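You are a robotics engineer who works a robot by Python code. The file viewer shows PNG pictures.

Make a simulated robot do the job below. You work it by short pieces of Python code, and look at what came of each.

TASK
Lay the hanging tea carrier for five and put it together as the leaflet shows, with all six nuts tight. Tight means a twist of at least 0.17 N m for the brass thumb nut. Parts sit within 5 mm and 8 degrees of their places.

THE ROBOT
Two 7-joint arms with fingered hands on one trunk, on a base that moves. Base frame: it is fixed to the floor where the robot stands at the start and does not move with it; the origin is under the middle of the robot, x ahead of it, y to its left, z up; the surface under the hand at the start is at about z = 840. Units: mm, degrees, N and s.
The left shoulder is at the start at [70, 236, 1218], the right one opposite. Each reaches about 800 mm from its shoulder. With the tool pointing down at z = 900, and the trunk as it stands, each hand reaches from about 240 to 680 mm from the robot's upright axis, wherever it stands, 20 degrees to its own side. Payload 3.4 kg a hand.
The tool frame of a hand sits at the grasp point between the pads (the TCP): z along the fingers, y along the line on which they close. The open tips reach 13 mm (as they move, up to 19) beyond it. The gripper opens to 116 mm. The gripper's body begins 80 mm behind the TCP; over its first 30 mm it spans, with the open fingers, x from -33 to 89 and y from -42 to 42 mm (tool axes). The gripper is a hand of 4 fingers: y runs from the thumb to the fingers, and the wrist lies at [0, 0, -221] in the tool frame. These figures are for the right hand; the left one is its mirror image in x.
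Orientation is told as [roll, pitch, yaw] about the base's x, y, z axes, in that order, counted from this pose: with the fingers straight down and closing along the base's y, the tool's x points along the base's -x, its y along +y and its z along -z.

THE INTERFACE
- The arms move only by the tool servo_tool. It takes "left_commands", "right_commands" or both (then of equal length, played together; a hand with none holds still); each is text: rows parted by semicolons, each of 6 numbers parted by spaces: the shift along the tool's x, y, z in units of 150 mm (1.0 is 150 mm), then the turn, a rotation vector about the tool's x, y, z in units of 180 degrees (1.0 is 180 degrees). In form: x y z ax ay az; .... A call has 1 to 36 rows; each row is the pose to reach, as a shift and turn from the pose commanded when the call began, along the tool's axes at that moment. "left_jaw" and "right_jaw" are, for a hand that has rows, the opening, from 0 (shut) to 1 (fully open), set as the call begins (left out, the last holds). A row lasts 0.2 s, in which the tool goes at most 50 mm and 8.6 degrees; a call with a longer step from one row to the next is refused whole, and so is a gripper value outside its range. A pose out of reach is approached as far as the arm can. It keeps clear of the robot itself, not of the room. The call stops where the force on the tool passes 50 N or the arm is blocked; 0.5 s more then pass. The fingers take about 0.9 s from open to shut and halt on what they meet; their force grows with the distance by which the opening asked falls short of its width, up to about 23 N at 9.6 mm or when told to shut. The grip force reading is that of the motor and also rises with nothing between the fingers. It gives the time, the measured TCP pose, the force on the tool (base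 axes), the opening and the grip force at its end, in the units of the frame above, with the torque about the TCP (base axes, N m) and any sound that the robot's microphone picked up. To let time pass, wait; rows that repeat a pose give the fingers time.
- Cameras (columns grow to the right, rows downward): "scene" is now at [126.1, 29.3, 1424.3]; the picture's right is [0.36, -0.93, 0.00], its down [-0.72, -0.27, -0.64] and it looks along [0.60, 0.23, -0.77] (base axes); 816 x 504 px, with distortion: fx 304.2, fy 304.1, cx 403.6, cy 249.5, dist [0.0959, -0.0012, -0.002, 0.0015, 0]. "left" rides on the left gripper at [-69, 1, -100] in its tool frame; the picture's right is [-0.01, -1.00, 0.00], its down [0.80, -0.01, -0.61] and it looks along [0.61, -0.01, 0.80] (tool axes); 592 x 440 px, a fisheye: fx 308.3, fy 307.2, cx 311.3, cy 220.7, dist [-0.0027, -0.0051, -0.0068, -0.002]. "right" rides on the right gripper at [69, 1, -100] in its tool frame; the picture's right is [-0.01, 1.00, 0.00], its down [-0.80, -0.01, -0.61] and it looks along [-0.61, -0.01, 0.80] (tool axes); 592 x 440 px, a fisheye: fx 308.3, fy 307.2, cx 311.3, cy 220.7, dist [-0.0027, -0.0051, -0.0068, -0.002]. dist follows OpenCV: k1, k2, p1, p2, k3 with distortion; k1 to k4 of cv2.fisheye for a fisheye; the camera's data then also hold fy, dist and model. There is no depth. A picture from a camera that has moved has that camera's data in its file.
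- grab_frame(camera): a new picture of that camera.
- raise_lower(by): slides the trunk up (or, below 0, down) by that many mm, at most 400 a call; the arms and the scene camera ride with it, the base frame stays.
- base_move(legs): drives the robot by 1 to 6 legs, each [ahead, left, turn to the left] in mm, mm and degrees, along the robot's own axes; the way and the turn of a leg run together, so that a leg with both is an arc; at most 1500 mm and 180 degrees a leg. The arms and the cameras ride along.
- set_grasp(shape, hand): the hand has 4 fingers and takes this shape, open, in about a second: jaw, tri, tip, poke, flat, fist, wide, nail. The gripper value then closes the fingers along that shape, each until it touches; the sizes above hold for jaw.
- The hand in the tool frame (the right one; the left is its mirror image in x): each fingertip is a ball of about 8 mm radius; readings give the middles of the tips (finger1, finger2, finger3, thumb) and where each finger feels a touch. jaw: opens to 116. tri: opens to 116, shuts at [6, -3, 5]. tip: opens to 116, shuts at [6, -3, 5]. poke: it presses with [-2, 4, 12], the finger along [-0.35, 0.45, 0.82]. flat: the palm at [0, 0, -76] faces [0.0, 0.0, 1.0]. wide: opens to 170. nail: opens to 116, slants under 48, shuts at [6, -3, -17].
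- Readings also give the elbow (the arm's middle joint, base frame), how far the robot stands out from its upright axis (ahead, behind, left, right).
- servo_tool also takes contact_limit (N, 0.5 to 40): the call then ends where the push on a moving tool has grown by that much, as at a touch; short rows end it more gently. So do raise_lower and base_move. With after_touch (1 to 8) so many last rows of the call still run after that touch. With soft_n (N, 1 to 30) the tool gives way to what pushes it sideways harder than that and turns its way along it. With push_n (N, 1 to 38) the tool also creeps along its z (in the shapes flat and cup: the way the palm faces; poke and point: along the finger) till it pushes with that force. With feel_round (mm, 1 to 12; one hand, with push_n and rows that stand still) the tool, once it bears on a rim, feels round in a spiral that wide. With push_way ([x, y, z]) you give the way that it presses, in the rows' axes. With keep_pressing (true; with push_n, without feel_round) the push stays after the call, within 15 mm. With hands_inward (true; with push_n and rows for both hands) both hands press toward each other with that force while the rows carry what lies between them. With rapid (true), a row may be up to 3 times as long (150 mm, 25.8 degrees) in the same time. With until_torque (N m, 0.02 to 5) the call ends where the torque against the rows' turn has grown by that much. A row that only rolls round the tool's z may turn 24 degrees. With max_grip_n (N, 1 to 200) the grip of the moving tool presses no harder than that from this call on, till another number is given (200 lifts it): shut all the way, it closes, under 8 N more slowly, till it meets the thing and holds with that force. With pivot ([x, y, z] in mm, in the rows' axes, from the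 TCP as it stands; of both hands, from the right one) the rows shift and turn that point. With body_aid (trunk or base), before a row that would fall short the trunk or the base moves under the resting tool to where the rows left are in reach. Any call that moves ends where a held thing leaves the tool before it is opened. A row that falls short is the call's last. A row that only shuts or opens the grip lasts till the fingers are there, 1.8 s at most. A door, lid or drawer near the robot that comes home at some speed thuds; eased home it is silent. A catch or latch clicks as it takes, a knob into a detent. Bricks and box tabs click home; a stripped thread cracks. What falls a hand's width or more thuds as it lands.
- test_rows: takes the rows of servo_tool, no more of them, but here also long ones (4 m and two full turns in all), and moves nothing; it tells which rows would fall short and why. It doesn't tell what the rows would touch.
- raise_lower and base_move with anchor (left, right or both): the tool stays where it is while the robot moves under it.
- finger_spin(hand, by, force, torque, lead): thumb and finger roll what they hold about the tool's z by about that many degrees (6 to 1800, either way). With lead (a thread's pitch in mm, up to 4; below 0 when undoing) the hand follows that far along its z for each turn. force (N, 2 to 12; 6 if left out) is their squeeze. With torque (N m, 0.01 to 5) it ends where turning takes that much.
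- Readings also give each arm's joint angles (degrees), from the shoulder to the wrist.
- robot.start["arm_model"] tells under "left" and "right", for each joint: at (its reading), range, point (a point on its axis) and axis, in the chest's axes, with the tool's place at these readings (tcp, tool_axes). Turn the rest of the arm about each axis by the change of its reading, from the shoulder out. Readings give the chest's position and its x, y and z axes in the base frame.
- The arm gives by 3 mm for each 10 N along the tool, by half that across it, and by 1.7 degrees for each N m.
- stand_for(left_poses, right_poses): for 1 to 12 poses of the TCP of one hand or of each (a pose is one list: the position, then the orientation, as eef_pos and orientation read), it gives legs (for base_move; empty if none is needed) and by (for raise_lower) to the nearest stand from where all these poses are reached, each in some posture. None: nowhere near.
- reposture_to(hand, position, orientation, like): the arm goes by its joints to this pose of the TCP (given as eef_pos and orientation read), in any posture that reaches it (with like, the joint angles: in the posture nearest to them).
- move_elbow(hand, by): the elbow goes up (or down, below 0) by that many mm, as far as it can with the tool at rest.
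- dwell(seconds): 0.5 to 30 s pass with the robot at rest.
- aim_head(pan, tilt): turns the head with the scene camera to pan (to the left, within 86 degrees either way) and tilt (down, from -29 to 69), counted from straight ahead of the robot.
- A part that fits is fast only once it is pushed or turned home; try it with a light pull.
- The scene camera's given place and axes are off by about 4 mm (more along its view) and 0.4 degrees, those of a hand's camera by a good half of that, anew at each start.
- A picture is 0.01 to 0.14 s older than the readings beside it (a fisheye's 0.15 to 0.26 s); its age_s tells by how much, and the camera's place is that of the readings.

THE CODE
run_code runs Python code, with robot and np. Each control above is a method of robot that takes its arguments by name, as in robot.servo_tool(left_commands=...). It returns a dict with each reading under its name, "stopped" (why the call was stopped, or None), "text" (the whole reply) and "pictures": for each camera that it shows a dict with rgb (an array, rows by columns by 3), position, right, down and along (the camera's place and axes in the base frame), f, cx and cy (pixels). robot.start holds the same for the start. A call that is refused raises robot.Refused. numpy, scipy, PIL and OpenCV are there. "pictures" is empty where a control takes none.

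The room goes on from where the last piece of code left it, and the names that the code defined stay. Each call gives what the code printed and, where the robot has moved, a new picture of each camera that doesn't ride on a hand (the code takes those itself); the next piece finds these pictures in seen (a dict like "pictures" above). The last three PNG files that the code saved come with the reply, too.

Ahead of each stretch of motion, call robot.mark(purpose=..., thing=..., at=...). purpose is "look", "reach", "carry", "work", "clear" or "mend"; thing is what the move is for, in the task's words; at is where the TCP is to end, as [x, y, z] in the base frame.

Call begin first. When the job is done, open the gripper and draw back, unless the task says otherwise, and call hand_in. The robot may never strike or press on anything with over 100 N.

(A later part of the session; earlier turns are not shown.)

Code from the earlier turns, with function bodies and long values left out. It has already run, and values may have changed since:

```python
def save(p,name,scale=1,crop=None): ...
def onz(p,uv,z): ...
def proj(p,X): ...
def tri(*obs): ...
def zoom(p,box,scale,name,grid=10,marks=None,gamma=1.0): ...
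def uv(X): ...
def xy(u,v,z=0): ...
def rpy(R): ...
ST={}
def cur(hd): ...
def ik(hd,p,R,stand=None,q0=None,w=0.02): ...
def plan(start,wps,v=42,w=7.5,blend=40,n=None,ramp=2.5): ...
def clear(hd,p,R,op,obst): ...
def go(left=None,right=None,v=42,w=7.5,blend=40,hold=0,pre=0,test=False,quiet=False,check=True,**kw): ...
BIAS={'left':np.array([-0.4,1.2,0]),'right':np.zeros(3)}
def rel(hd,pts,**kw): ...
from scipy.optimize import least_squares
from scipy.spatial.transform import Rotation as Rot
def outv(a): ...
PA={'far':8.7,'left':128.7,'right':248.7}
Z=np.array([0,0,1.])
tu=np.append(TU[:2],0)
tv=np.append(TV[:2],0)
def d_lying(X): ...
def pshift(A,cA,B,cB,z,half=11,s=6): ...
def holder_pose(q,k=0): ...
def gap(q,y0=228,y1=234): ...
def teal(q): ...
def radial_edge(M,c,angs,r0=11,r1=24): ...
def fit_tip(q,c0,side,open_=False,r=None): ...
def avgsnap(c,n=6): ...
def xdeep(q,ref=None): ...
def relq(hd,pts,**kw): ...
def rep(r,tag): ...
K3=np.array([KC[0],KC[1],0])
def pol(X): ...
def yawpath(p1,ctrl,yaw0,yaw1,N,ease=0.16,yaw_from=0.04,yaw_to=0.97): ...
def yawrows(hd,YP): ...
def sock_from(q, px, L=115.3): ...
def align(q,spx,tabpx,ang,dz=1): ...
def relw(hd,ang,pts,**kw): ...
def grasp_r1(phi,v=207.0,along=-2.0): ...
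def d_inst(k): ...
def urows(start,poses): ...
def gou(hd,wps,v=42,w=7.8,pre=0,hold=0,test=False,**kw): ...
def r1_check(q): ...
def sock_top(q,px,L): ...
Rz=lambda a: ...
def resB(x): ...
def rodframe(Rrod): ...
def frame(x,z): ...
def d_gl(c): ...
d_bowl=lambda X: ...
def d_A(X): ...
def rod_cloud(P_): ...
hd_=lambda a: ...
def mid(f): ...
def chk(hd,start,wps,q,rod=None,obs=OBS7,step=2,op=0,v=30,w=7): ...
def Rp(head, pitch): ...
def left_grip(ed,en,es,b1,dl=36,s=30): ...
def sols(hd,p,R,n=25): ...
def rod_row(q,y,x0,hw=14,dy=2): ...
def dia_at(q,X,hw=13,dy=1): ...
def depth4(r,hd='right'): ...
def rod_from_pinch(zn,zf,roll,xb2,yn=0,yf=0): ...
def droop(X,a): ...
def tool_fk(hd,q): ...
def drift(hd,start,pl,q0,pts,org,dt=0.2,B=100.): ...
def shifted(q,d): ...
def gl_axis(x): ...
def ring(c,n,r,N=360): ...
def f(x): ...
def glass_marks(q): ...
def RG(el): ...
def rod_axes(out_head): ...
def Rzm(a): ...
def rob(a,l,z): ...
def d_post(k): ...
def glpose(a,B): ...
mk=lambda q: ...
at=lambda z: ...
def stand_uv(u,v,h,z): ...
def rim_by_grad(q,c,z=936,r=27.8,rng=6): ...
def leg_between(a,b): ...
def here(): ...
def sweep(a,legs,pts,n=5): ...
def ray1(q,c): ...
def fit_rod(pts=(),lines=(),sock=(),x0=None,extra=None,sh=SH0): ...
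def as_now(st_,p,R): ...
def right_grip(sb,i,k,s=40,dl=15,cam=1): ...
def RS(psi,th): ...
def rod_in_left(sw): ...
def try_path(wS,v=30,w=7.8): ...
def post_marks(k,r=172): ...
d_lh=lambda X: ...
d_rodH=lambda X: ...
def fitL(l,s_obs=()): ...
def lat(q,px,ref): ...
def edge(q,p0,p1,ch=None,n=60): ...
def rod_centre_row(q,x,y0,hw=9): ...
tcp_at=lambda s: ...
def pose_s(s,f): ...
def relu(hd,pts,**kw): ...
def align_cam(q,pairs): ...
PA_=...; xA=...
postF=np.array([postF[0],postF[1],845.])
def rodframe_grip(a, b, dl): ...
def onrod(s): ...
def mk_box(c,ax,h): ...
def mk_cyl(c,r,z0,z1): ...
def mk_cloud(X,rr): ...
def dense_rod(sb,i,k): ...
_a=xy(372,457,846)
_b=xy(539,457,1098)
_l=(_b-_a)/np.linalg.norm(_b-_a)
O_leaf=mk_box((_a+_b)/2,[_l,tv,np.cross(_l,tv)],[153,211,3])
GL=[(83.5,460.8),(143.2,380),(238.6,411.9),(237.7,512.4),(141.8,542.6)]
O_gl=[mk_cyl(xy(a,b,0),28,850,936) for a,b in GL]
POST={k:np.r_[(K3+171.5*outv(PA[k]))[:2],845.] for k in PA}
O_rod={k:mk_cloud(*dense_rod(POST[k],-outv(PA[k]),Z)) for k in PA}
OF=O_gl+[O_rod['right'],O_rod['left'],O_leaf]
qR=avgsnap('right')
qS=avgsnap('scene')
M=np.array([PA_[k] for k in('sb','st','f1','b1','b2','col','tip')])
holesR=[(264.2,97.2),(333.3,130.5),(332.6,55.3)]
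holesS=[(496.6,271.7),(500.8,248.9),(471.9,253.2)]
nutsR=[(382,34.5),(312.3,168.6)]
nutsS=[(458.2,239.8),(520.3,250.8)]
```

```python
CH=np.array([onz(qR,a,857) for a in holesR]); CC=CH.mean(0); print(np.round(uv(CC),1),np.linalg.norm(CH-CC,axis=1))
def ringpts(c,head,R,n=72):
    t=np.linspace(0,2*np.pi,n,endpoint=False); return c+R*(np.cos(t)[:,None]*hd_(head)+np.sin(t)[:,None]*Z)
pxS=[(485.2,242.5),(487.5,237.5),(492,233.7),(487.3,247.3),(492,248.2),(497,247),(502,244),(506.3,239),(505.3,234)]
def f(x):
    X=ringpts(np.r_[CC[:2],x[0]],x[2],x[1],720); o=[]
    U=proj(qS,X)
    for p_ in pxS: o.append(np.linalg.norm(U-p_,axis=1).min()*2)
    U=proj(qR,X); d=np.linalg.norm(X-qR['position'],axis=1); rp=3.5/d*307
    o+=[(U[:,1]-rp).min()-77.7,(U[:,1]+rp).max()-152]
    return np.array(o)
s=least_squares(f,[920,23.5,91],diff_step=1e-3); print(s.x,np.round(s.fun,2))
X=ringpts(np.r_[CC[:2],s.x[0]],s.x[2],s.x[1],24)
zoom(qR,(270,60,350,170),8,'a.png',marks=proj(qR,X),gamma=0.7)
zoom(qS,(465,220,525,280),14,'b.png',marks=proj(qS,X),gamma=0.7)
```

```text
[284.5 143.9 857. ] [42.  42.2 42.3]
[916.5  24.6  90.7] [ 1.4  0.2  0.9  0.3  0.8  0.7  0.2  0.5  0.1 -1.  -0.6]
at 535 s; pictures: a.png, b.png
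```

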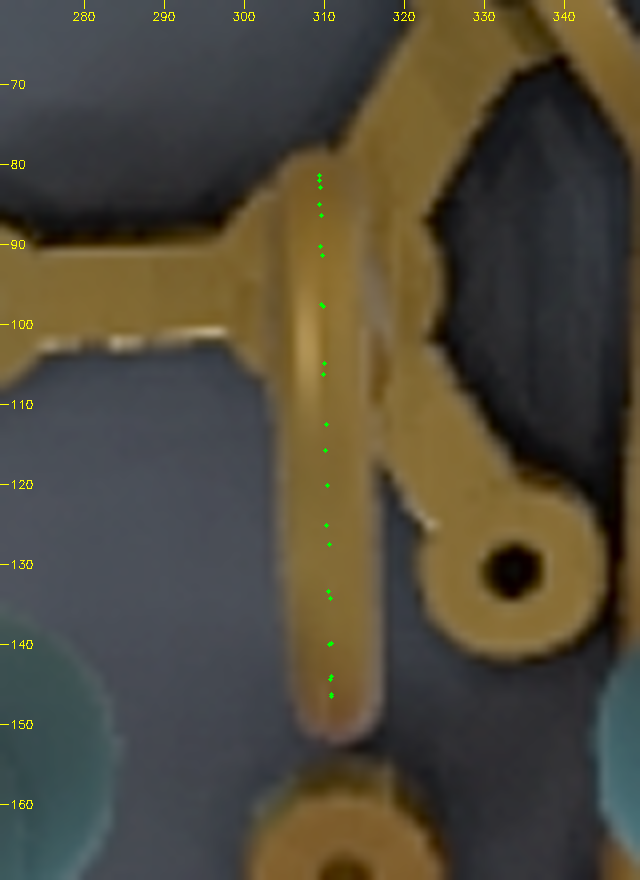

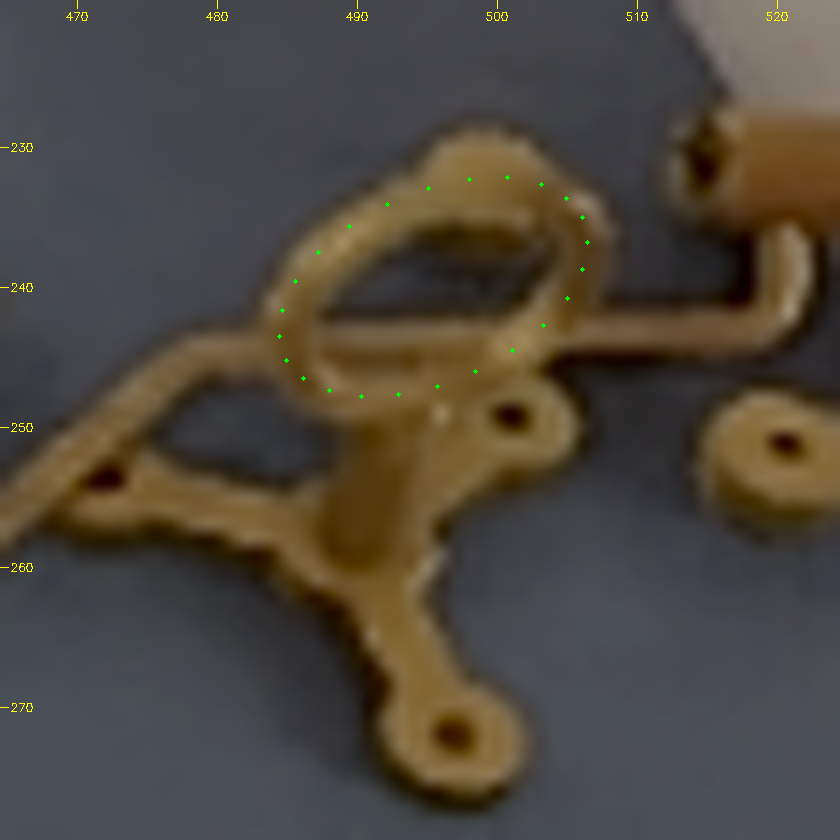

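```python
Rg=Rp(90.7,0); pg=np.r_[CC[:2],921.1]
piv=CH[2]
def about(p,R,c,deg):
    Q=Rot.from_euler('z',deg,degrees=True).as_matrix(); return c+Q@(p-c),Q@R
arc=[about(pg,Rg,piv,-a) for a in np.linspace(0,58,9)[1:]]
q=ST['right_joint angles']
for p_,R_ in [(pg,Rg)]+arc[1::2]:
    q,e=ik('right',p_,R_,None,q); print(np.round(uv(p_)),np.round(q),round(e,1))
print(BIAS)
robot.mark(purpose='mend',thing='crown (turn it away from rod A)',at=[float(v) for v in pg])
r=go(right=[(pg,Rg)],v=30,contact_limit=None) if False else go(right=[(pg,Rg)],v=26)
```

```text
[284. 144. 921.] [ 64.  62. -65.  88.  78. -91.  32.] 0.0
[276. 150. 921.] [ 63.  63. -64.  91.  78. -91.  49.] 0.0
[269. 158. 921.] [ 62.  64. -64.  93.  78. -91.  65.] 0.0
[264. 168. 921.] [ 62.  63. -63.  95.  78. -92.  82.] 0.0
[262. 178. 921.] [ 61.  62. -63.  95.  77. -92.  98.] 0.0
{'left': array([-0.4,  1.2,  0. ]), 'right': array([0.3, 1.7, 0. ])}
right pos [589.3, 230.1, 921.7] rpy [0.0, -0.3, -81.3] F [0.1, 0.3, 1.3] T [-0.02, -0.01, -0.02] w 22.7 gf 0.1 q [62, 63, -63, 88, 78, -92, 33]
  t 536.5 chest z 1198.5 []
at 536 s; pictures: scene
```

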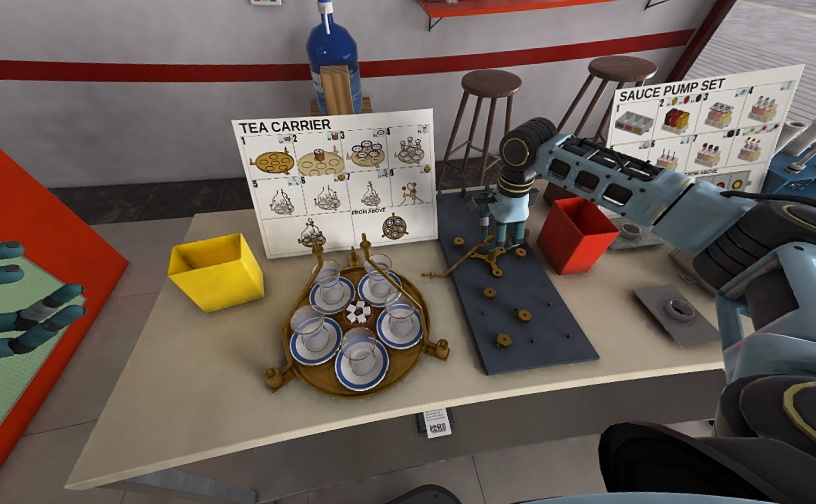

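```python
print(np.round(uv(cur('right')[0]),1),pg)
q1=avgsnap('right',3); X=ringpts(np.r_[CC[:2],916.5],90.7,24,24)
zoom(q1,(180,0,440,300),3.5,'a.png',marks=proj(q1,np.vstack([X,CH])),gamma=0.7)
print(ST['right_fingertips'])
```

```text
[283.5 143.7 921.7] [590.2 230.4 921.1]
[[19.4, 18.4, 4.6], [-19.7, 18.9, 4.3], [-19.4, -18.9, 5.1], [18.7, -19.3, 4.2]]
at 536 s; pictures: a.png
```

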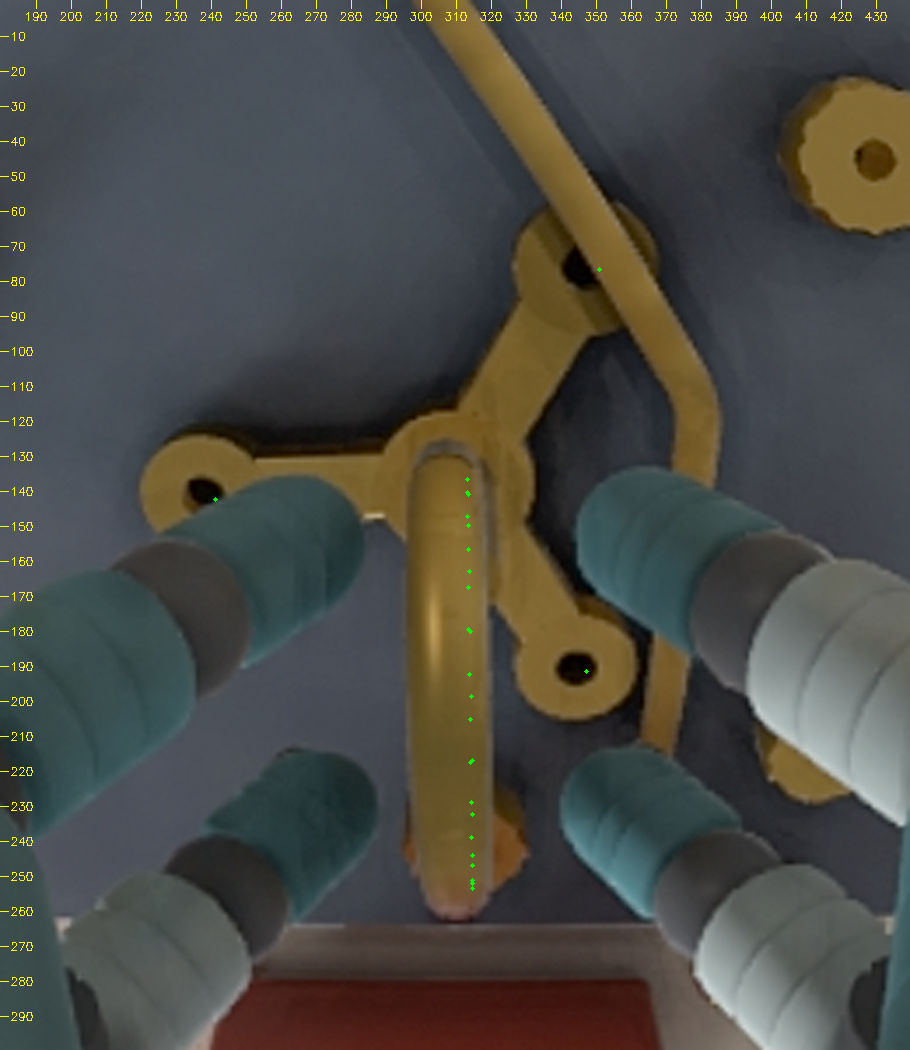

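```python
piv=onz(q1,(346.3,75.2),857); print(np.round(uv(piv),1))
r=rel('right',[(0,-2,0),(0,-2,0),(0,-2,0)],right_jaw=0.0,max_grip_n=5)
print(r['right_fingertips'],r['right_touch'])
```

```text
[302.1 181.7 857. ]
right pos [587.4, 228.9, 920.9] rpy [0.0, -0.3, -81.3] F [0.5, 1.2, 0.6] T [-0.02, 0.02, -0.02] w 2.7 gf 3.8 q [62, 63, -63, 89, 78, -91, 33]
  t 537.6 chest z 1198.5 ['right_touch: [[20.3, 2.4, 5.8], [-21.8, 3.6, 6.3], [-21.3, -2.1, 5.7], [21.3, -4.6, 3.9]]']
[[18.7, 10.2, 4.6], [-19.0, 9.9, 4.7], [-18.3, -9.0, 5.0], [17.6, -11.3, 5.3]] [[20.3, 2.4, 5.8], [-21.8, 3.6, 6.3], [-21.3, -2.1, 5.7], [21.3, -4.6, 3.9]]
at 538 s; pictures: scene
```

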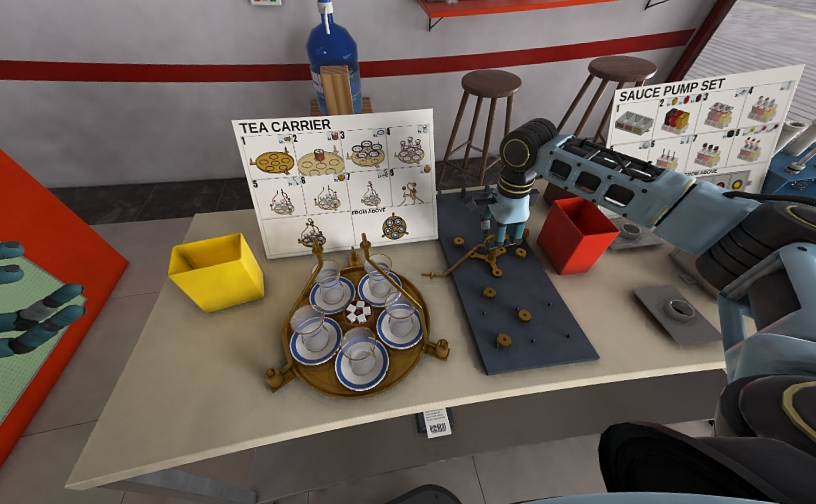

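```python
p0,R0=cur('right'); piv2=p0+np.r_[(CH[2]-CC)[:2],0]
arc=[about(p0,R0,piv2,-a) for a in np.linspace(0,58,13)[1:]]
robot.mark(purpose='mend',thing='crown (turn it away from rod A)',at=[float(v) for v in arc[-1][0]])
r=go(right=[(a,b,1) for a,b in arc],w=6.5)
print(r['right_fingertips'],r['right_touch'])
```

```text
right pos [560.5, 261.6, 920.8] rpy [-0.2, -0.2, -139.1] F [-0.7, 0.7, -0.4] T [0.0, -0.02, -0.02] w 1.5 gf 3.5 q [61, 63, -62, 96, 78, -93, 98]
  t 540.6 chest z 1198.2 ['right_touch: [[20.9, 2.3, 4.9], [-22.0, 2.7, 4.6], [-21.9, -2.8, 5.0], [21.1, -4.7, 5.1]]']
[[19.5, 8.0, 5.0], [-18.5, 7.7, 5.7], [-18.3, -9.0, 5.0], [18.3, -10.1, 4.3]] [[20.9, 2.3, 4.9], [-22.0, 2.7, 4.6], [-21.9, -2.8, 5.0], [21.1, -4.7, 5.1]]
at 541 s; pictures: scene
```

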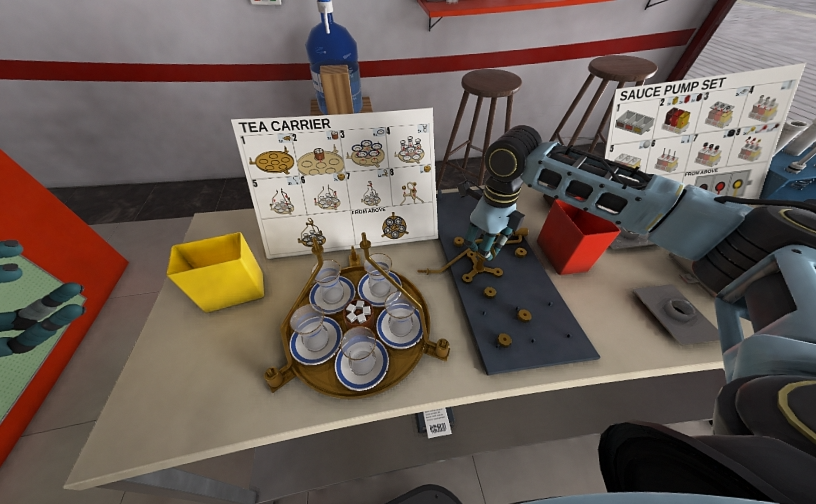

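```python
q2=avgsnap('right',4); s2=avgsnap('scene',4)
save(q2,'a.png',2); zoom(s2,(410,190,545,300),8,'b.png',marks=proj(s2,M),gamma=0.7)
```

```text
at 541 s; pictures: a.png, b.png
```

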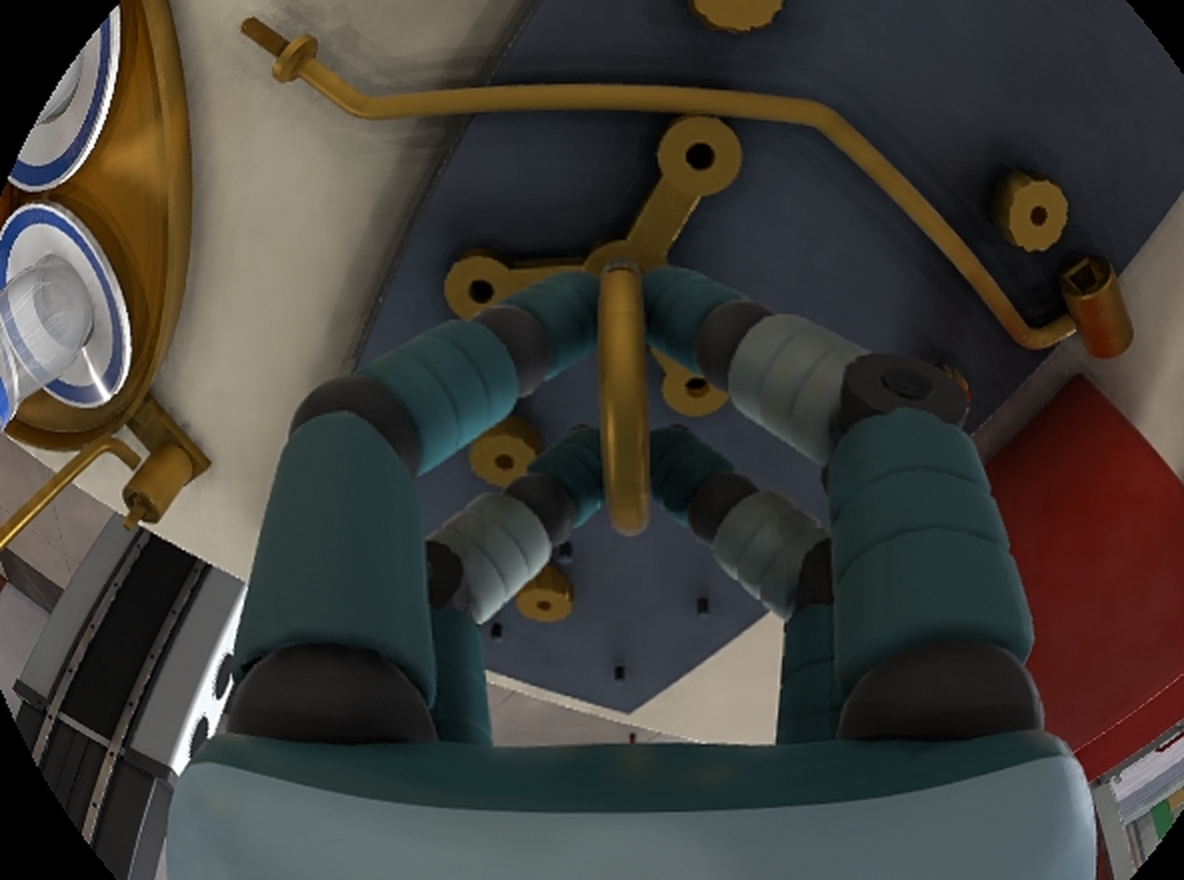

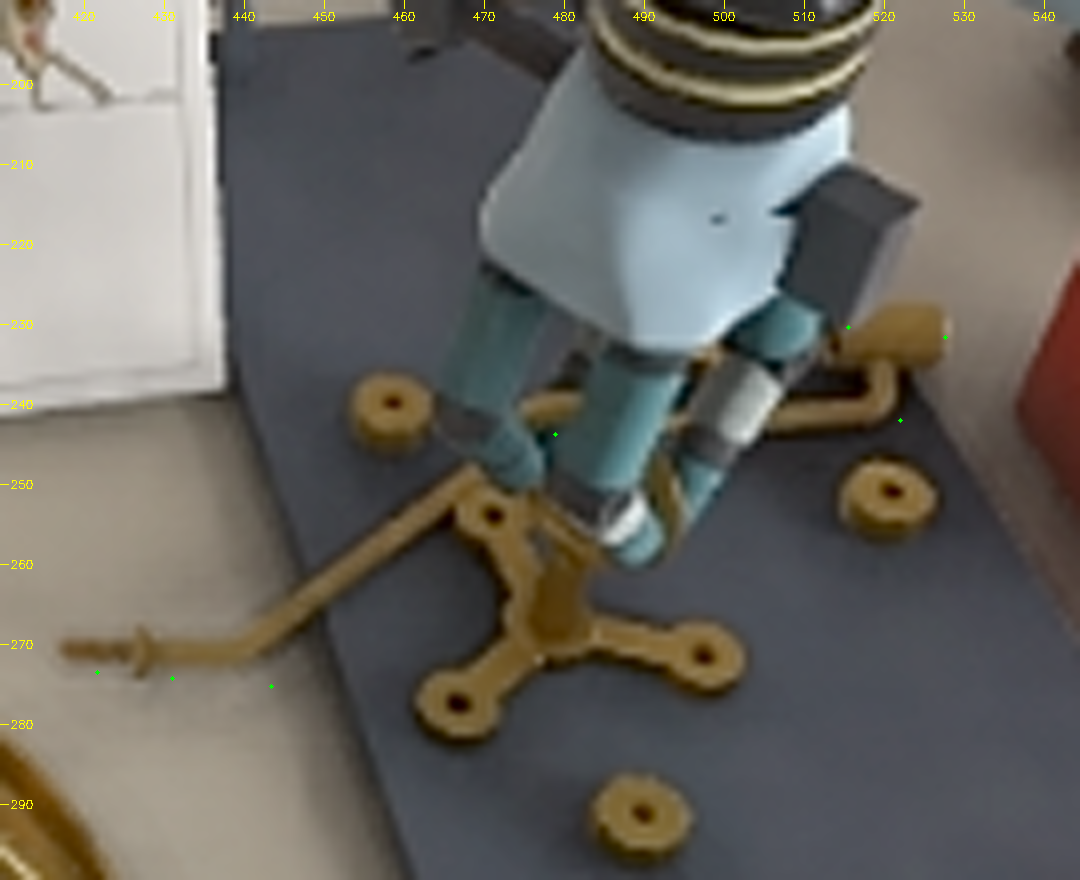

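```python
zoom(q2,(110,0,270,80),7,'a.png',gamma=0.7)
zoom(q2,(380,30,580,190),6,'b.png',gamma=0.7)
```

```text
at 541 s; pictures: a.png, b.png
```

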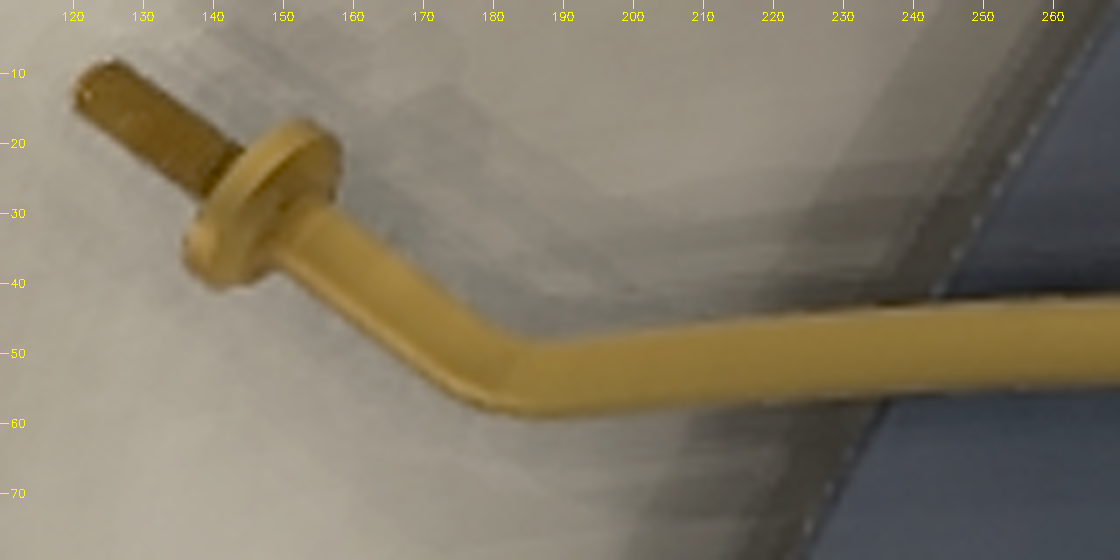

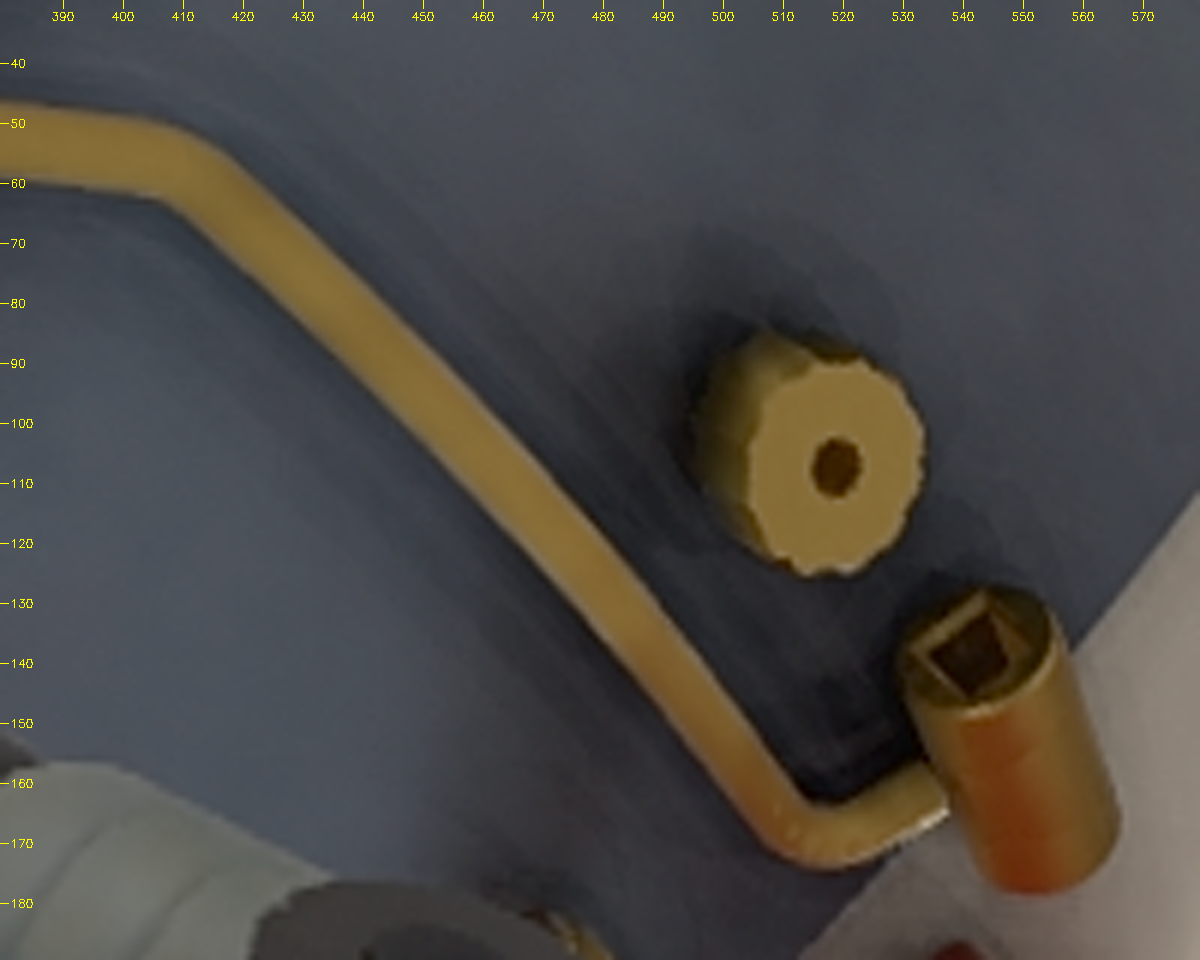

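```python
# align the scene picture to the hand camera with shared points
shared=[((350,77.7),(470.8,253.5),857),((240.3,145.3),(466.4,277.1),857),((252,230.3),(488.5,290.7),866)]
for a,b,z in shared:
    X,res=tri((q2,a),(s2,b)); print(np.round(uv(X),1),res)
pts=[(q2,'tip',(122.5,10.3),0.5),(q2,'col',(146.5,28),0.5),(q2,'b2',(182,54.5),0.7),(q2,'b1',(411,56.5),0.7),(q2,'st',(542,138),0.5),
     (s2,'tip',(417,270.2),1.2),(s2,'col',(426.8,270.5),1.2),(s2,'b2',(440.3,271),1.5)]
lines=[(q2,('b1','b2'),(220,50.6),0.3),(q2,('b1','b2'),(260,48.2),0.3),(q2,('b1','b2'),(385,52.5),0.3),(q2,('f1','b1'),(440,86.5),0.3),(q2,('f1','b1'),(490,138.5),0.3),(q2,('f0','f1'),(530,163.5),0.4),
       (s2,('f1','b1'),(510,240.8),0.7),(s2,('f1','b1'),(478,239.8),0.7),(s2,('b1','b2'),(455,259),0.7),(s2,('f0','f1'),(519.7,237),0.8)]
xA2,PA2,RA2,res=fit_rod(pts,lines,x0=xA); print(np.round(res,1))
for k in PA2: print(k,np.round(uv(PA2[k]),1))
Xc,_=rod_cloud(PA2); zoom(q2,(100,0,592,200),2.5,'a.png',marks=proj(q2,Xc),gamma=0.7)
```

```text
[302.1 183.1 858. ] [1.4 1.4]
[236.1 214.4 857.8] [1.5 1.5]
[188.7 182.3 866.1] [1.7 1.7]
[-2.6  1.4  1.6 -0.8  0.7  0.6  0.8 -0.2 -0.3  0.3 -0.1  0.1  1.2 -2.2  2.5  0.2 -0.6  0.2 -0.4  0.1 -0.3 -0.7  1.5 -0.8 -1.3 -0.9  0.7 -3.8  0.4 -0.   0.9
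  9.3  0.4  2.7]
sb [347.9  26.8 863.2]
st [354.2  58.1 865.6]
f0 [351.5  44.4 864.6]
f1 [323.3  50.6 857.7]
b1 [330.8 163.6 862.5]
b2 [267.2 269.5 849.3]
col [272.9 298.  851.5]
tip [277.2 319.3 853.1]
at 541 s; pictures: a.png
```

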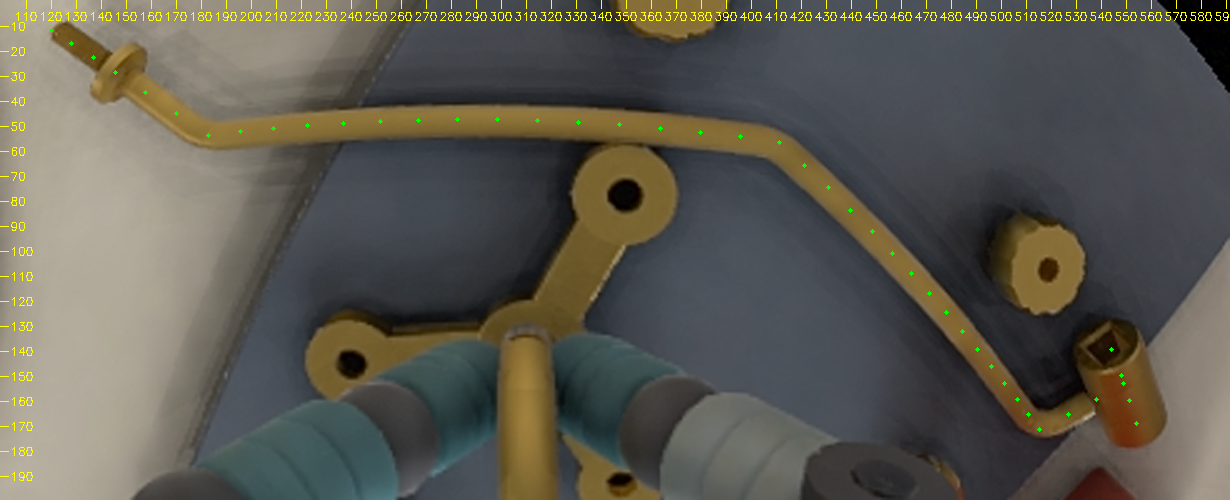

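```python
pairs=[(onz(q2,a,z),b) for a,b,z in shared]+[(onz(q2,(518.3,107),866),None)][:0]
s2a=align_cam(s2,pairs); print(np.array(s2a['position'])-s2['position'])
def centre_line(q,A,B,n=10,hw=9):
    # centre of a brass rod against the blue board along the projected segment A-B (sub-pixel)
    im=np.asarray(q['rgb']).astype(np.float32); g=im[...,0]-im[...,2]; out=[]
    from scipy.ndimage import map_coordinates
    for t in np.linspace(0,1,n):
        X=A+(B-A)*t; a=proj(q,X)[0]; d=proj(q,X+(B-A)*0.01)[0]-a; d/=np.linalg.norm(d); nn=np.array([-d[1],d[0]])
        s=np.arange(-hw,hw+.01,0.25); v=map_coordinates(g,[a[1]+s*nn[1],a[0]+s*nn[0]],order=1)
        lo=min(v[:4].mean(),v[-4:].mean()); hi=v.max(); m=v>(lo+hi)/2; 
        if m[0] or m[-1]: continue
        idx=np.where(m)[0]; out.append((a+nn*(s[idx[0]]+s[idx[-1]])/2,s[idx[-1]]-s[idx[0]],np.linalg.norm(X-q['position'])))
    return out
L=[]
lerp=lambda a,b,t:PA2[a]+(PA2[b]-PA2[a])*t
for key,t0,t1 in[(('f1','b1'),0.12,0.93),(('b1','b2'),0.05,0.15),(('b1','b2'),0.42,0.72)]:
    for c,w_,d in centre_line(q2,lerp(*key,t0),lerp(*key,t1),5,12): L.append((q2,key,c,0.2)); print(key,np.round(c,1),w_,round(w_*d/308,2))
for key,t0,t1 in[(('f1','b1'),0.1,0.3),(('b1','b2'),0.45,0.7)]:
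    for c,w_,d in centre_line(s2a,lerp(*key,t0),lerp(*key,t1),4,4): L.append((s2a,key,c,0.6)); print('S',key,np.round(c,1),w_)
pts=[(q2,'tip',(122.5,10.3),1.0),(q2,'col',(146.5,28),0.5),(q2,'b2',(182,54.5),0.7),(q2,'st',(542,138),0.5),(s2a,'col',(426.8,270.5),1.0),(s2a,'b2',(440.3,271),1.5)]
L+=[(q2,('f0','f1'),(530,163.5),0.4),(s2a,('f0','f1'),(519.7,237),0.8)]
xA2,PA2,RA2,res=fit_rod(pts,L,x0=xA2); print(np.round(res,1),(res**2).sum())
for k in PA2: print(k,np.round(uv(PA2[k]),1))
x3,P3,R3,res=fit_rod(pts,L,x0=xA2,extra=lambda P,R:[(P['b1'][2]-854.5)*3,(P['b2'][2]-854.5)*3]); print((res**2).sum())
for k in P3: print(k,np.round(uv(P3[k]),1))
```

```text
[-0.9 -3.   0.2]
('f1', 'b1') [506.3 161.3] 8.5 6.15
('f1', 'b1') [490.9 140.9] 9.25 6.23
('f1', 'b1') [472.  118.1] 10.0 6.27
('f1', 'b1') [448.7  93.5] 10.75 6.31
('f1', 'b1') [421.1  66.9] 10.75 5.96
('b1', 'b2') [399.6  55.1] 11.25 6.09
('b1', 'b2') [393.6  54.3] 11.25 6.07
('b1', 'b2') [387.7  53.6] 11.25 6.06
('b1', 'b2') [381.7  52.8] 11.5 6.18
('b1', 'b2') [375.6  52.3] 11.75 6.3
('b1', 'b2') [309.8  48. ] 11.25 6.04
('b1', 'b2') [291.8  47.7] 11.25 6.09
('b1', 'b2') [274.1  47.7] 11.25 6.15
('b1', 'b2') [256.8  48.3] 11.5 6.37
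('b1', 'b2') [240.   48.9] 11.25 6.34
S ('f1', 'b1') [515.3 240.9] 2.75
S ('f1', 'b1') [512.3 241.2] 3.0
S ('f1', 'b1') [509.3 241.3] 3.0
S ('f1', 'b1') [506.3 241.8] 3.25
S ('b1', 'b2') [459.4 256.1] 3.25
S ('b1', 'b2') [456.2 258.3] 3.25
S ('b1', 'b2') [453.  260.7] 3.5
S ('b1', 'b2') [449.8 263. ] 3.0
[-0.4 -0.9 -0.4  0.4 -2.  -1.   0.9 -1.7 -0.7 -0.7 -0.2 -0.1 -0.5  2.5 -0.7 -0.5  3.  -0.9 -0.6  1.1  1.8 -0.  -2.  -0.5 -0.5 -0.4  0.  -0.3  0.4  0.6  0.8
  0.6  1.1  0.5  0.2  0.3 -1.1 -2.9 -2.  -1.7 -0.9 -0.7 -0.2] 57.83716515236329
sb [347.3  25.6 860.8]
st [353.9  56.9 862. ]
f0 [351.   43.2 861.5]
f1 [322.5  49.5 856.8]
b1 [330.9 162.5 858.7]
b2 [267.  268.5 848.7]
col [273.1 297.1 849.8]
tip [277.6 318.4 850.6]
111.17696974594459
sb [346.9  24.2 858.8]
st [353.9  55.4 857.3]
f0 [350.8  41.8 858. ]
f1 [321.9  48.3 859. ]
b1 [331.4 161.1 854.6]
b2 [267.6 267.7 853.7]
col [274.  296.2 852.4]
tip [278.7 317.4 851.4]
at 541 s; pictures: none, as the robot has not moved
```

```python
x4,P4,R4,res=fit_rod(pts,L,x0=xA2,extra=lambda P,R:[(P['sb'][2]-861.5)*3,(P['st'][2]-861.5)*3,((P['b1']+(P['b2']-P['b1'])*0.78)[2]-854.5)*3]); print((res**2).sum())
for k in P4: print(k,np.round(uv(P4[k]),1))
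pc,Rc_=cur('right'); CC2=np.r_[pc[:2],857.]; hC=np.degrees(np.arctan2(Rc_[:,0]@tv,Rc_[:,0]@tu)); print('crown',np.round(uv(CC2),1),hC)
def crown_cloud(c,h):   # c: middle of the plate's top, h: table heading of the ring's plane (arm c1 at h+90)
    X=list(ringpts(c+59.5*Z,h,24,36)); r=[3.5]*36
    for z in np.linspace(0,33,8): X.append(c+z*Z); r.append(7)
    for a in(90,210,330):
        for s in np.linspace(0,42,8): X.append(c+s*hd_(h+a)-3*Z); r.append(5)
        for b in range(0,360,45): X.append(c+42*hd_(h+a)+7.5*hd_(b)-3*Z); r.append(3.5)
    return np.array(X),np.array(r)
O_crown=mk_cloud(*crown_cloud(CC2,hC))
NUT={'A':(81,192),'B':(124,131),'C':(188.5,180),'D':(284.5,70.7),'E':tuple(uv(onz(q2,(518.3,107),866))[:2]),'F':(344,203)}; print(NUT['E'])
O_nut={k:mk_cyl(xy(*v,0),12.5,851,866) for k,v in NUT.items()}
def gripL(P,s=-22,dl=0):
    x=(P['b1']-P['f1']); x/=np.linalg.norm(x); c=P['b1']+s*x; R=frame(x,-Z); return c-4.6*R[:,2],R
pA,RA=gripL(P4); print(np.round(uv(pA),1),rpy(RA))
wps=[(pc+46*Z,Rc_,14),(np.r_[(pc*0.3+pA*0.7)[:2],pc[2]+48],RA,25),(pA+18*Z,RA)]
pl=plan(cur('right'),wps,v=30,w=7.5); q=ST['right_joint angles']
for p_,R_ in pl:
    q,e=ik('right',p_,R_,None,q); print(np.round(uv(p_)),np.round(clear('right',p_,R_,16,[O_crown,O_nut['E'],O_nut['F'],O_leaf]),0),np.round(q),round(e,1))
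print(np.round(clear('right',pA,RA,16,[O_crown,O_nut['E'],O_nut['F'],O_leaf]),0))
```

```text
104.77156157791467
sb [347.1  25.4 861. ]
st [353.9  56.7 861.5]
f0 [350.9  43.  861.3]
f1 [322.1  49.3 858.3]
b1 [331.1 162.3 858.7]
b2 [267.1 268.5 851.6]
col [273.3 297.  852.1]
tip [277.9 318.3 852.5]
crown [259.5 179.  857. ] 32.700000000000024
(np.float64(353.4607522783558), np.float64(93.24826442109241))
[329.3 140.4 863.2] [  0.    0.2 -86.3]
[260. 179. 927.] [  5. 102.  69. 124.] [ 61.  62. -62.  96.  77. -93.  98.] 0.0
[260. 179. 944.] [  5. 112.  82. 132.] [ 63.  62. -61.  96.  78. -96.  98.] 0.0
[264. 177. 965.] [ 14. 123.  98. 140.] [ 65.  62. -61.  95.  79. -98.  95.] 0.0
[269. 174. 967.] [ 13. 123.  98. 137.] [ 66.  61. -61.  94.  79. -99.  87.] 0.0
[275. 170. 967.] [ 13. 118.  96. 133.] [ 67.  61. -61.  92.  79. -99.  79.] 0.0
[282. 167. 968.] [ 16. 112.  95. 129.] [ 67.  60. -61.  90.  79. -99.  70.] 0.0
[289. 163. 968.] [ 17. 107.  94. 126.] [ 68.  59. -62.  88.  79. -98.  61.] 0.0
[295. 159. 967.] [ 18. 102.  92. 122.] [ 69.  59. -62.  85.  78. -98.  52.] 0.0
[301. 156. 965.] [ 19.  96.  90. 119.] [ 69.  58. -63.  83.  78. -98.  44.] 0.0
[308. 152. 959.] [ 20.  87.  84. 113.] [ 69.  57. -63.  81.  78. -97.  35.] 0.0
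[317. 147. 932.] [ 16.  59.  59. 100.] [ 67.  56. -64.  77.  76. -93.  33.] 0.0
[324. 143. 904.] [ 9. 31. 36. 90.] [ 65.  54. -65.  73.  75. -90.  31.] 0.0
[328. 141. 887.] [13. 15. 27. 86.] [ 64.  53. -66.  70.  75. -88.  30.] 0.0
[329. 140. 881.] [15. 11. 26. 85.] [ 64.  52. -66.  69.  75. -87.  29.] 0.0
[ 6.  6. 25. 82.]
at 541 s; pictures: none, as the robot has not moved
```

```python
robot.mark(purpose='reach',thing='third rod',at=[float(v) for v in pA])
r=go(right=wps,v=30,w=7.5,pre=1,right_jaw=17/116)
```

```text
right pos [635.4, 232.5, 881.6] rpy [-0.2, 0.1, -86.2] F [-0.4, 0.6, 0.2] T [-0.02, -0.01, 0.0] w 16.4 gf 0.1 q [63, 53, -65, 70, 74, -88, 29]
  t 544.7 chest z 1198.1 []
at 545 s; pictures: scene
```

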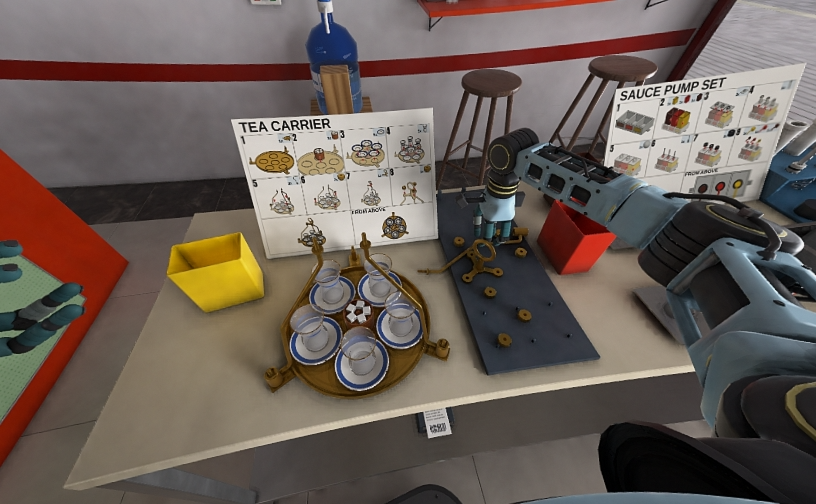

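```python
q3=avgsnap('right',4); s3=avgsnap('scene',4)
Xc,_=rod_cloud(P4)
zoom(q3,(0,0,592,440),2,'a.png',grid=20,marks=proj(q3,Xc),gamma=0.7)
zoom(s3,(410,190,545,300),8,'b.png',gamma=0.7); print(ST['right_fingertips'])
```

```text
[[18.7, 17.3, 5.4], [-19.0, 15.6, 5.2], [-18.7, -17.0, 5.1], [17.5, -17.1, 5.1]]
at 545 s; pictures: a.png, b.png
```

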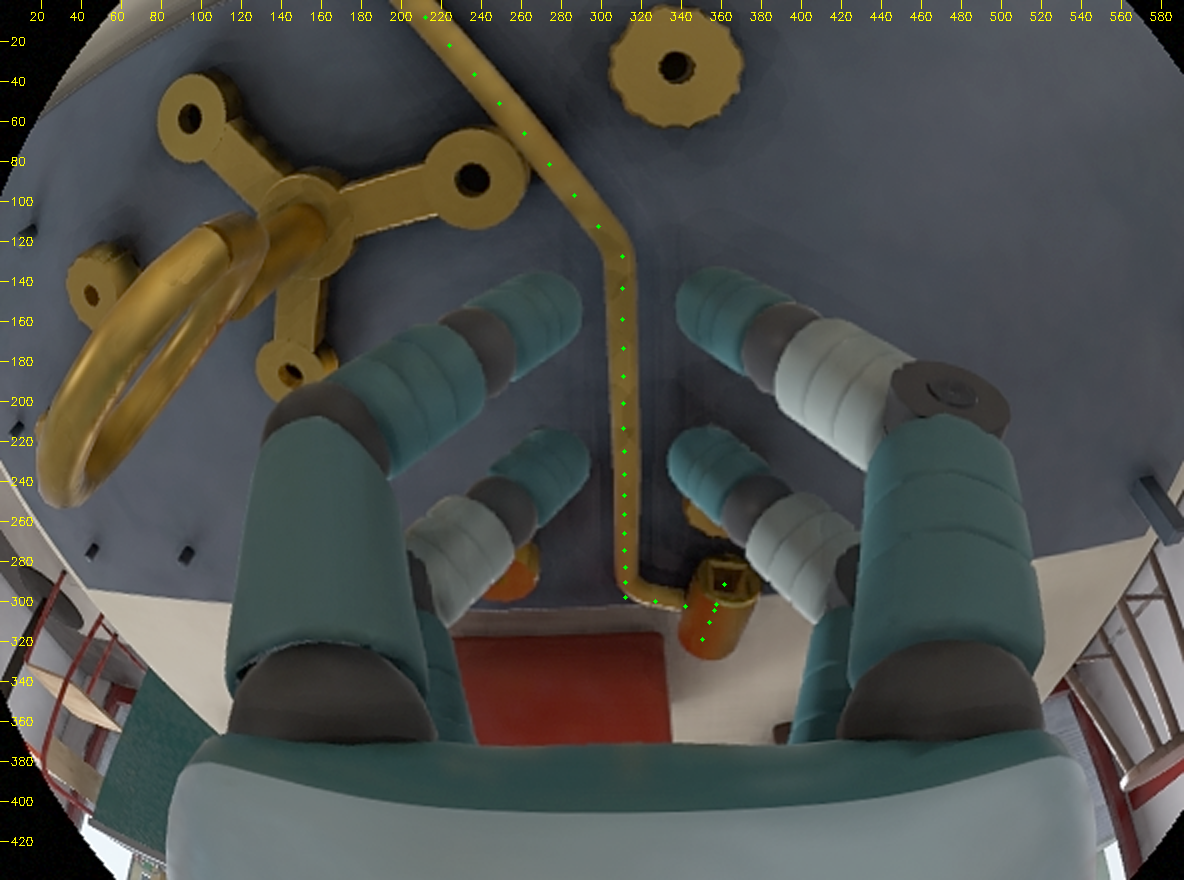

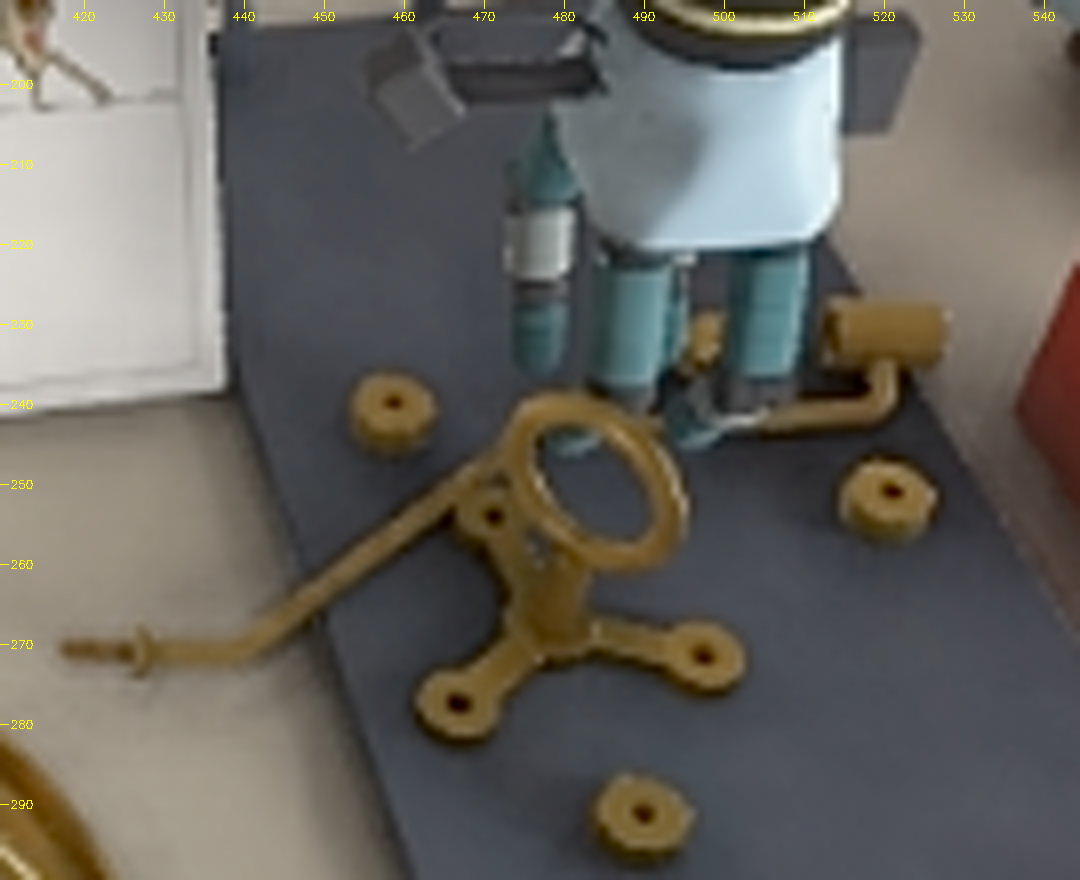

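```python
from scipy.ndimage import map_coordinates
def dark_centre(q,c,rad=12):
    im=np.asarray(q['rgb']).astype(float)[...,0]; x0,y0=int(c[0]),int(c[1]); W=im[y0-rad:y0+rad+1,x0-rad:x0+rad+1]
    yy,xx=np.mgrid[-rad:rad+1,-rad:rad+1]; m=np.hypot(xx,yy)<=rad
    hi=np.median(W[m&(np.hypot(xx,yy)>rad-1.5)]); w=np.clip((hi*0.8-W)/(hi*0.2),0,1)*m
    return np.array([x0+(w*xx).sum()/w.sum(),y0+(w*yy).sum()/w.sum()])
prs=[(dark_centre(q2,(350,78),12),dark_centre(q3,(236,88),13)),(dark_centre(q2,(240,145),10),dark_centre(q3,(95,59),11))]
for a,b in prs:
    X,res=tri((q2,a),(q3,b)); print(np.round(a,1),np.round(b,1),np.round(uv(X),1),res)
q2a=align_cam(q2,[(onz(q3,b,857),a) for a,b in prs]); print(q2a['position']-q2['position'])
PA2=P4; L3=[]
for q_,lst in((q2a,[(('f1','b1'),0.12,0.93),(('b1','b2'),0.05,0.15),(('b1','b2'),0.42,0.72)]),(q3,[(('f1','b1'),0.1,0.93),(('b1','b2'),0.05,0.15),(('b1','b2'),0.35,0.44)])):
  for key,t0,t1 in lst:
    for c,w_,d in centre_line(q_,lerp(*key,t0),lerp(*key,t1),5,14): L3.append((q_,key,c,0.2)); print(key,np.round(c,1),round(w_*d/308,2),end=' | ')
  print()
pts3=[(q2a,'tip',(122.5,10.3),1.5),(q2a,'col',(146.5,28),1),(q2a,'b2',(182,54.5),1),(q2a,'st',(542,138),0.5),(q3,'st',(362,288.7),0.5)]
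x5,P5,R5,res=fit_rod(pts3,L3+[(q2a,('f0','f1'),(530,163.5),0.4),(q3,('f0','f1'),(333,298.5),0.4)],x0=x4); print((res**2).sum())
for k in P5: print(k,np.round(uv(P5[k]),1))
```

```text
[349.7  77.8] [235.8  89.7] [301.5 181.8 856.1] [0.4 0.4]
[240.1 145.3] [94.5 58.9] [234.  213.4 854.7] [0.3 0.3]
[ 0.   0.5 -1.5]
('f1', 'b1') [508.5 164.3] 6.33 | ('f1', 'b1') [492.6 143.3] 6.24 | ('f1', 'b1') [473.6 119.8] 6.31 | ('f1', 'b1') [450.   94.8] 6.23 | ('f1', 'b1') [422.3  68.1] 6.05 | ('b1', 'b2') [401.4  55.4] 6.32 | ('b1', 'b2') [395.6  54.6] 6.16 | ('b1', 'b2') [389.8  53.9] 6.14 | ('b1', 'b2') [383.9  53.1] 6.25 | ('b1', 'b2') [378.   52.5] 6.23 | ('b1', 'b2') [312.6  48. ] 6.04 | ('b1', 'b2') [294.4  47.8] 6.06 | ('b1', 'b2') [276.3  47.8] 5.97 | ('b1', 'b2') [258.7  48.3] 6.31 | ('b1', 'b2') [241.4  49. ] 6.26 | 
('f1', 'b1') [312.7 287.1] 6.11 | ('f1', 'b1') [312.7 260.6] 6.13 | ('f1', 'b1') [312.7 228.6] 6.35 | ('f1', 'b1') [311.6 190.1] 6.28 | ('f1', 'b1') [310.  144.6] 6.47 | ('b1', 'b2') [302.9 115.6] 6.37 | ('b1', 'b2') [298.4 109.9] 6.56 | ('b1', 'b2') [293.8 104.2] 6.43 | ('b1', 'b2') [289.4  98.4] 6.52 | ('b1', 'b2') [284.8  92.6] 6.5 | ('b1', 'b2') [247.3  46.7] 6.42 | ('b1', 'b2') [243.   41.7] 6.43 | ('b1', 'b2') [238.6  36.9] 6.66 | ('b1', 'b2') [234.3  32.1] 6.79 | ('b1', 'b2') [230.2  27.1] 6.71 | 
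30.31635218404825
sb [347.5  26.3 859.4]
st [354.1  57.6 861. ]
f0 [351.2  43.9 860.3]
f1 [322.7  50.2 855.5]
b1 [331.  163.2 858.5]
b2 [267.1 269.3 849. ]
col [273.1 297.8 850.5]
tip [277.6 319.1 851.5]
at 545 s; pictures: none, as the robot has not moved
```

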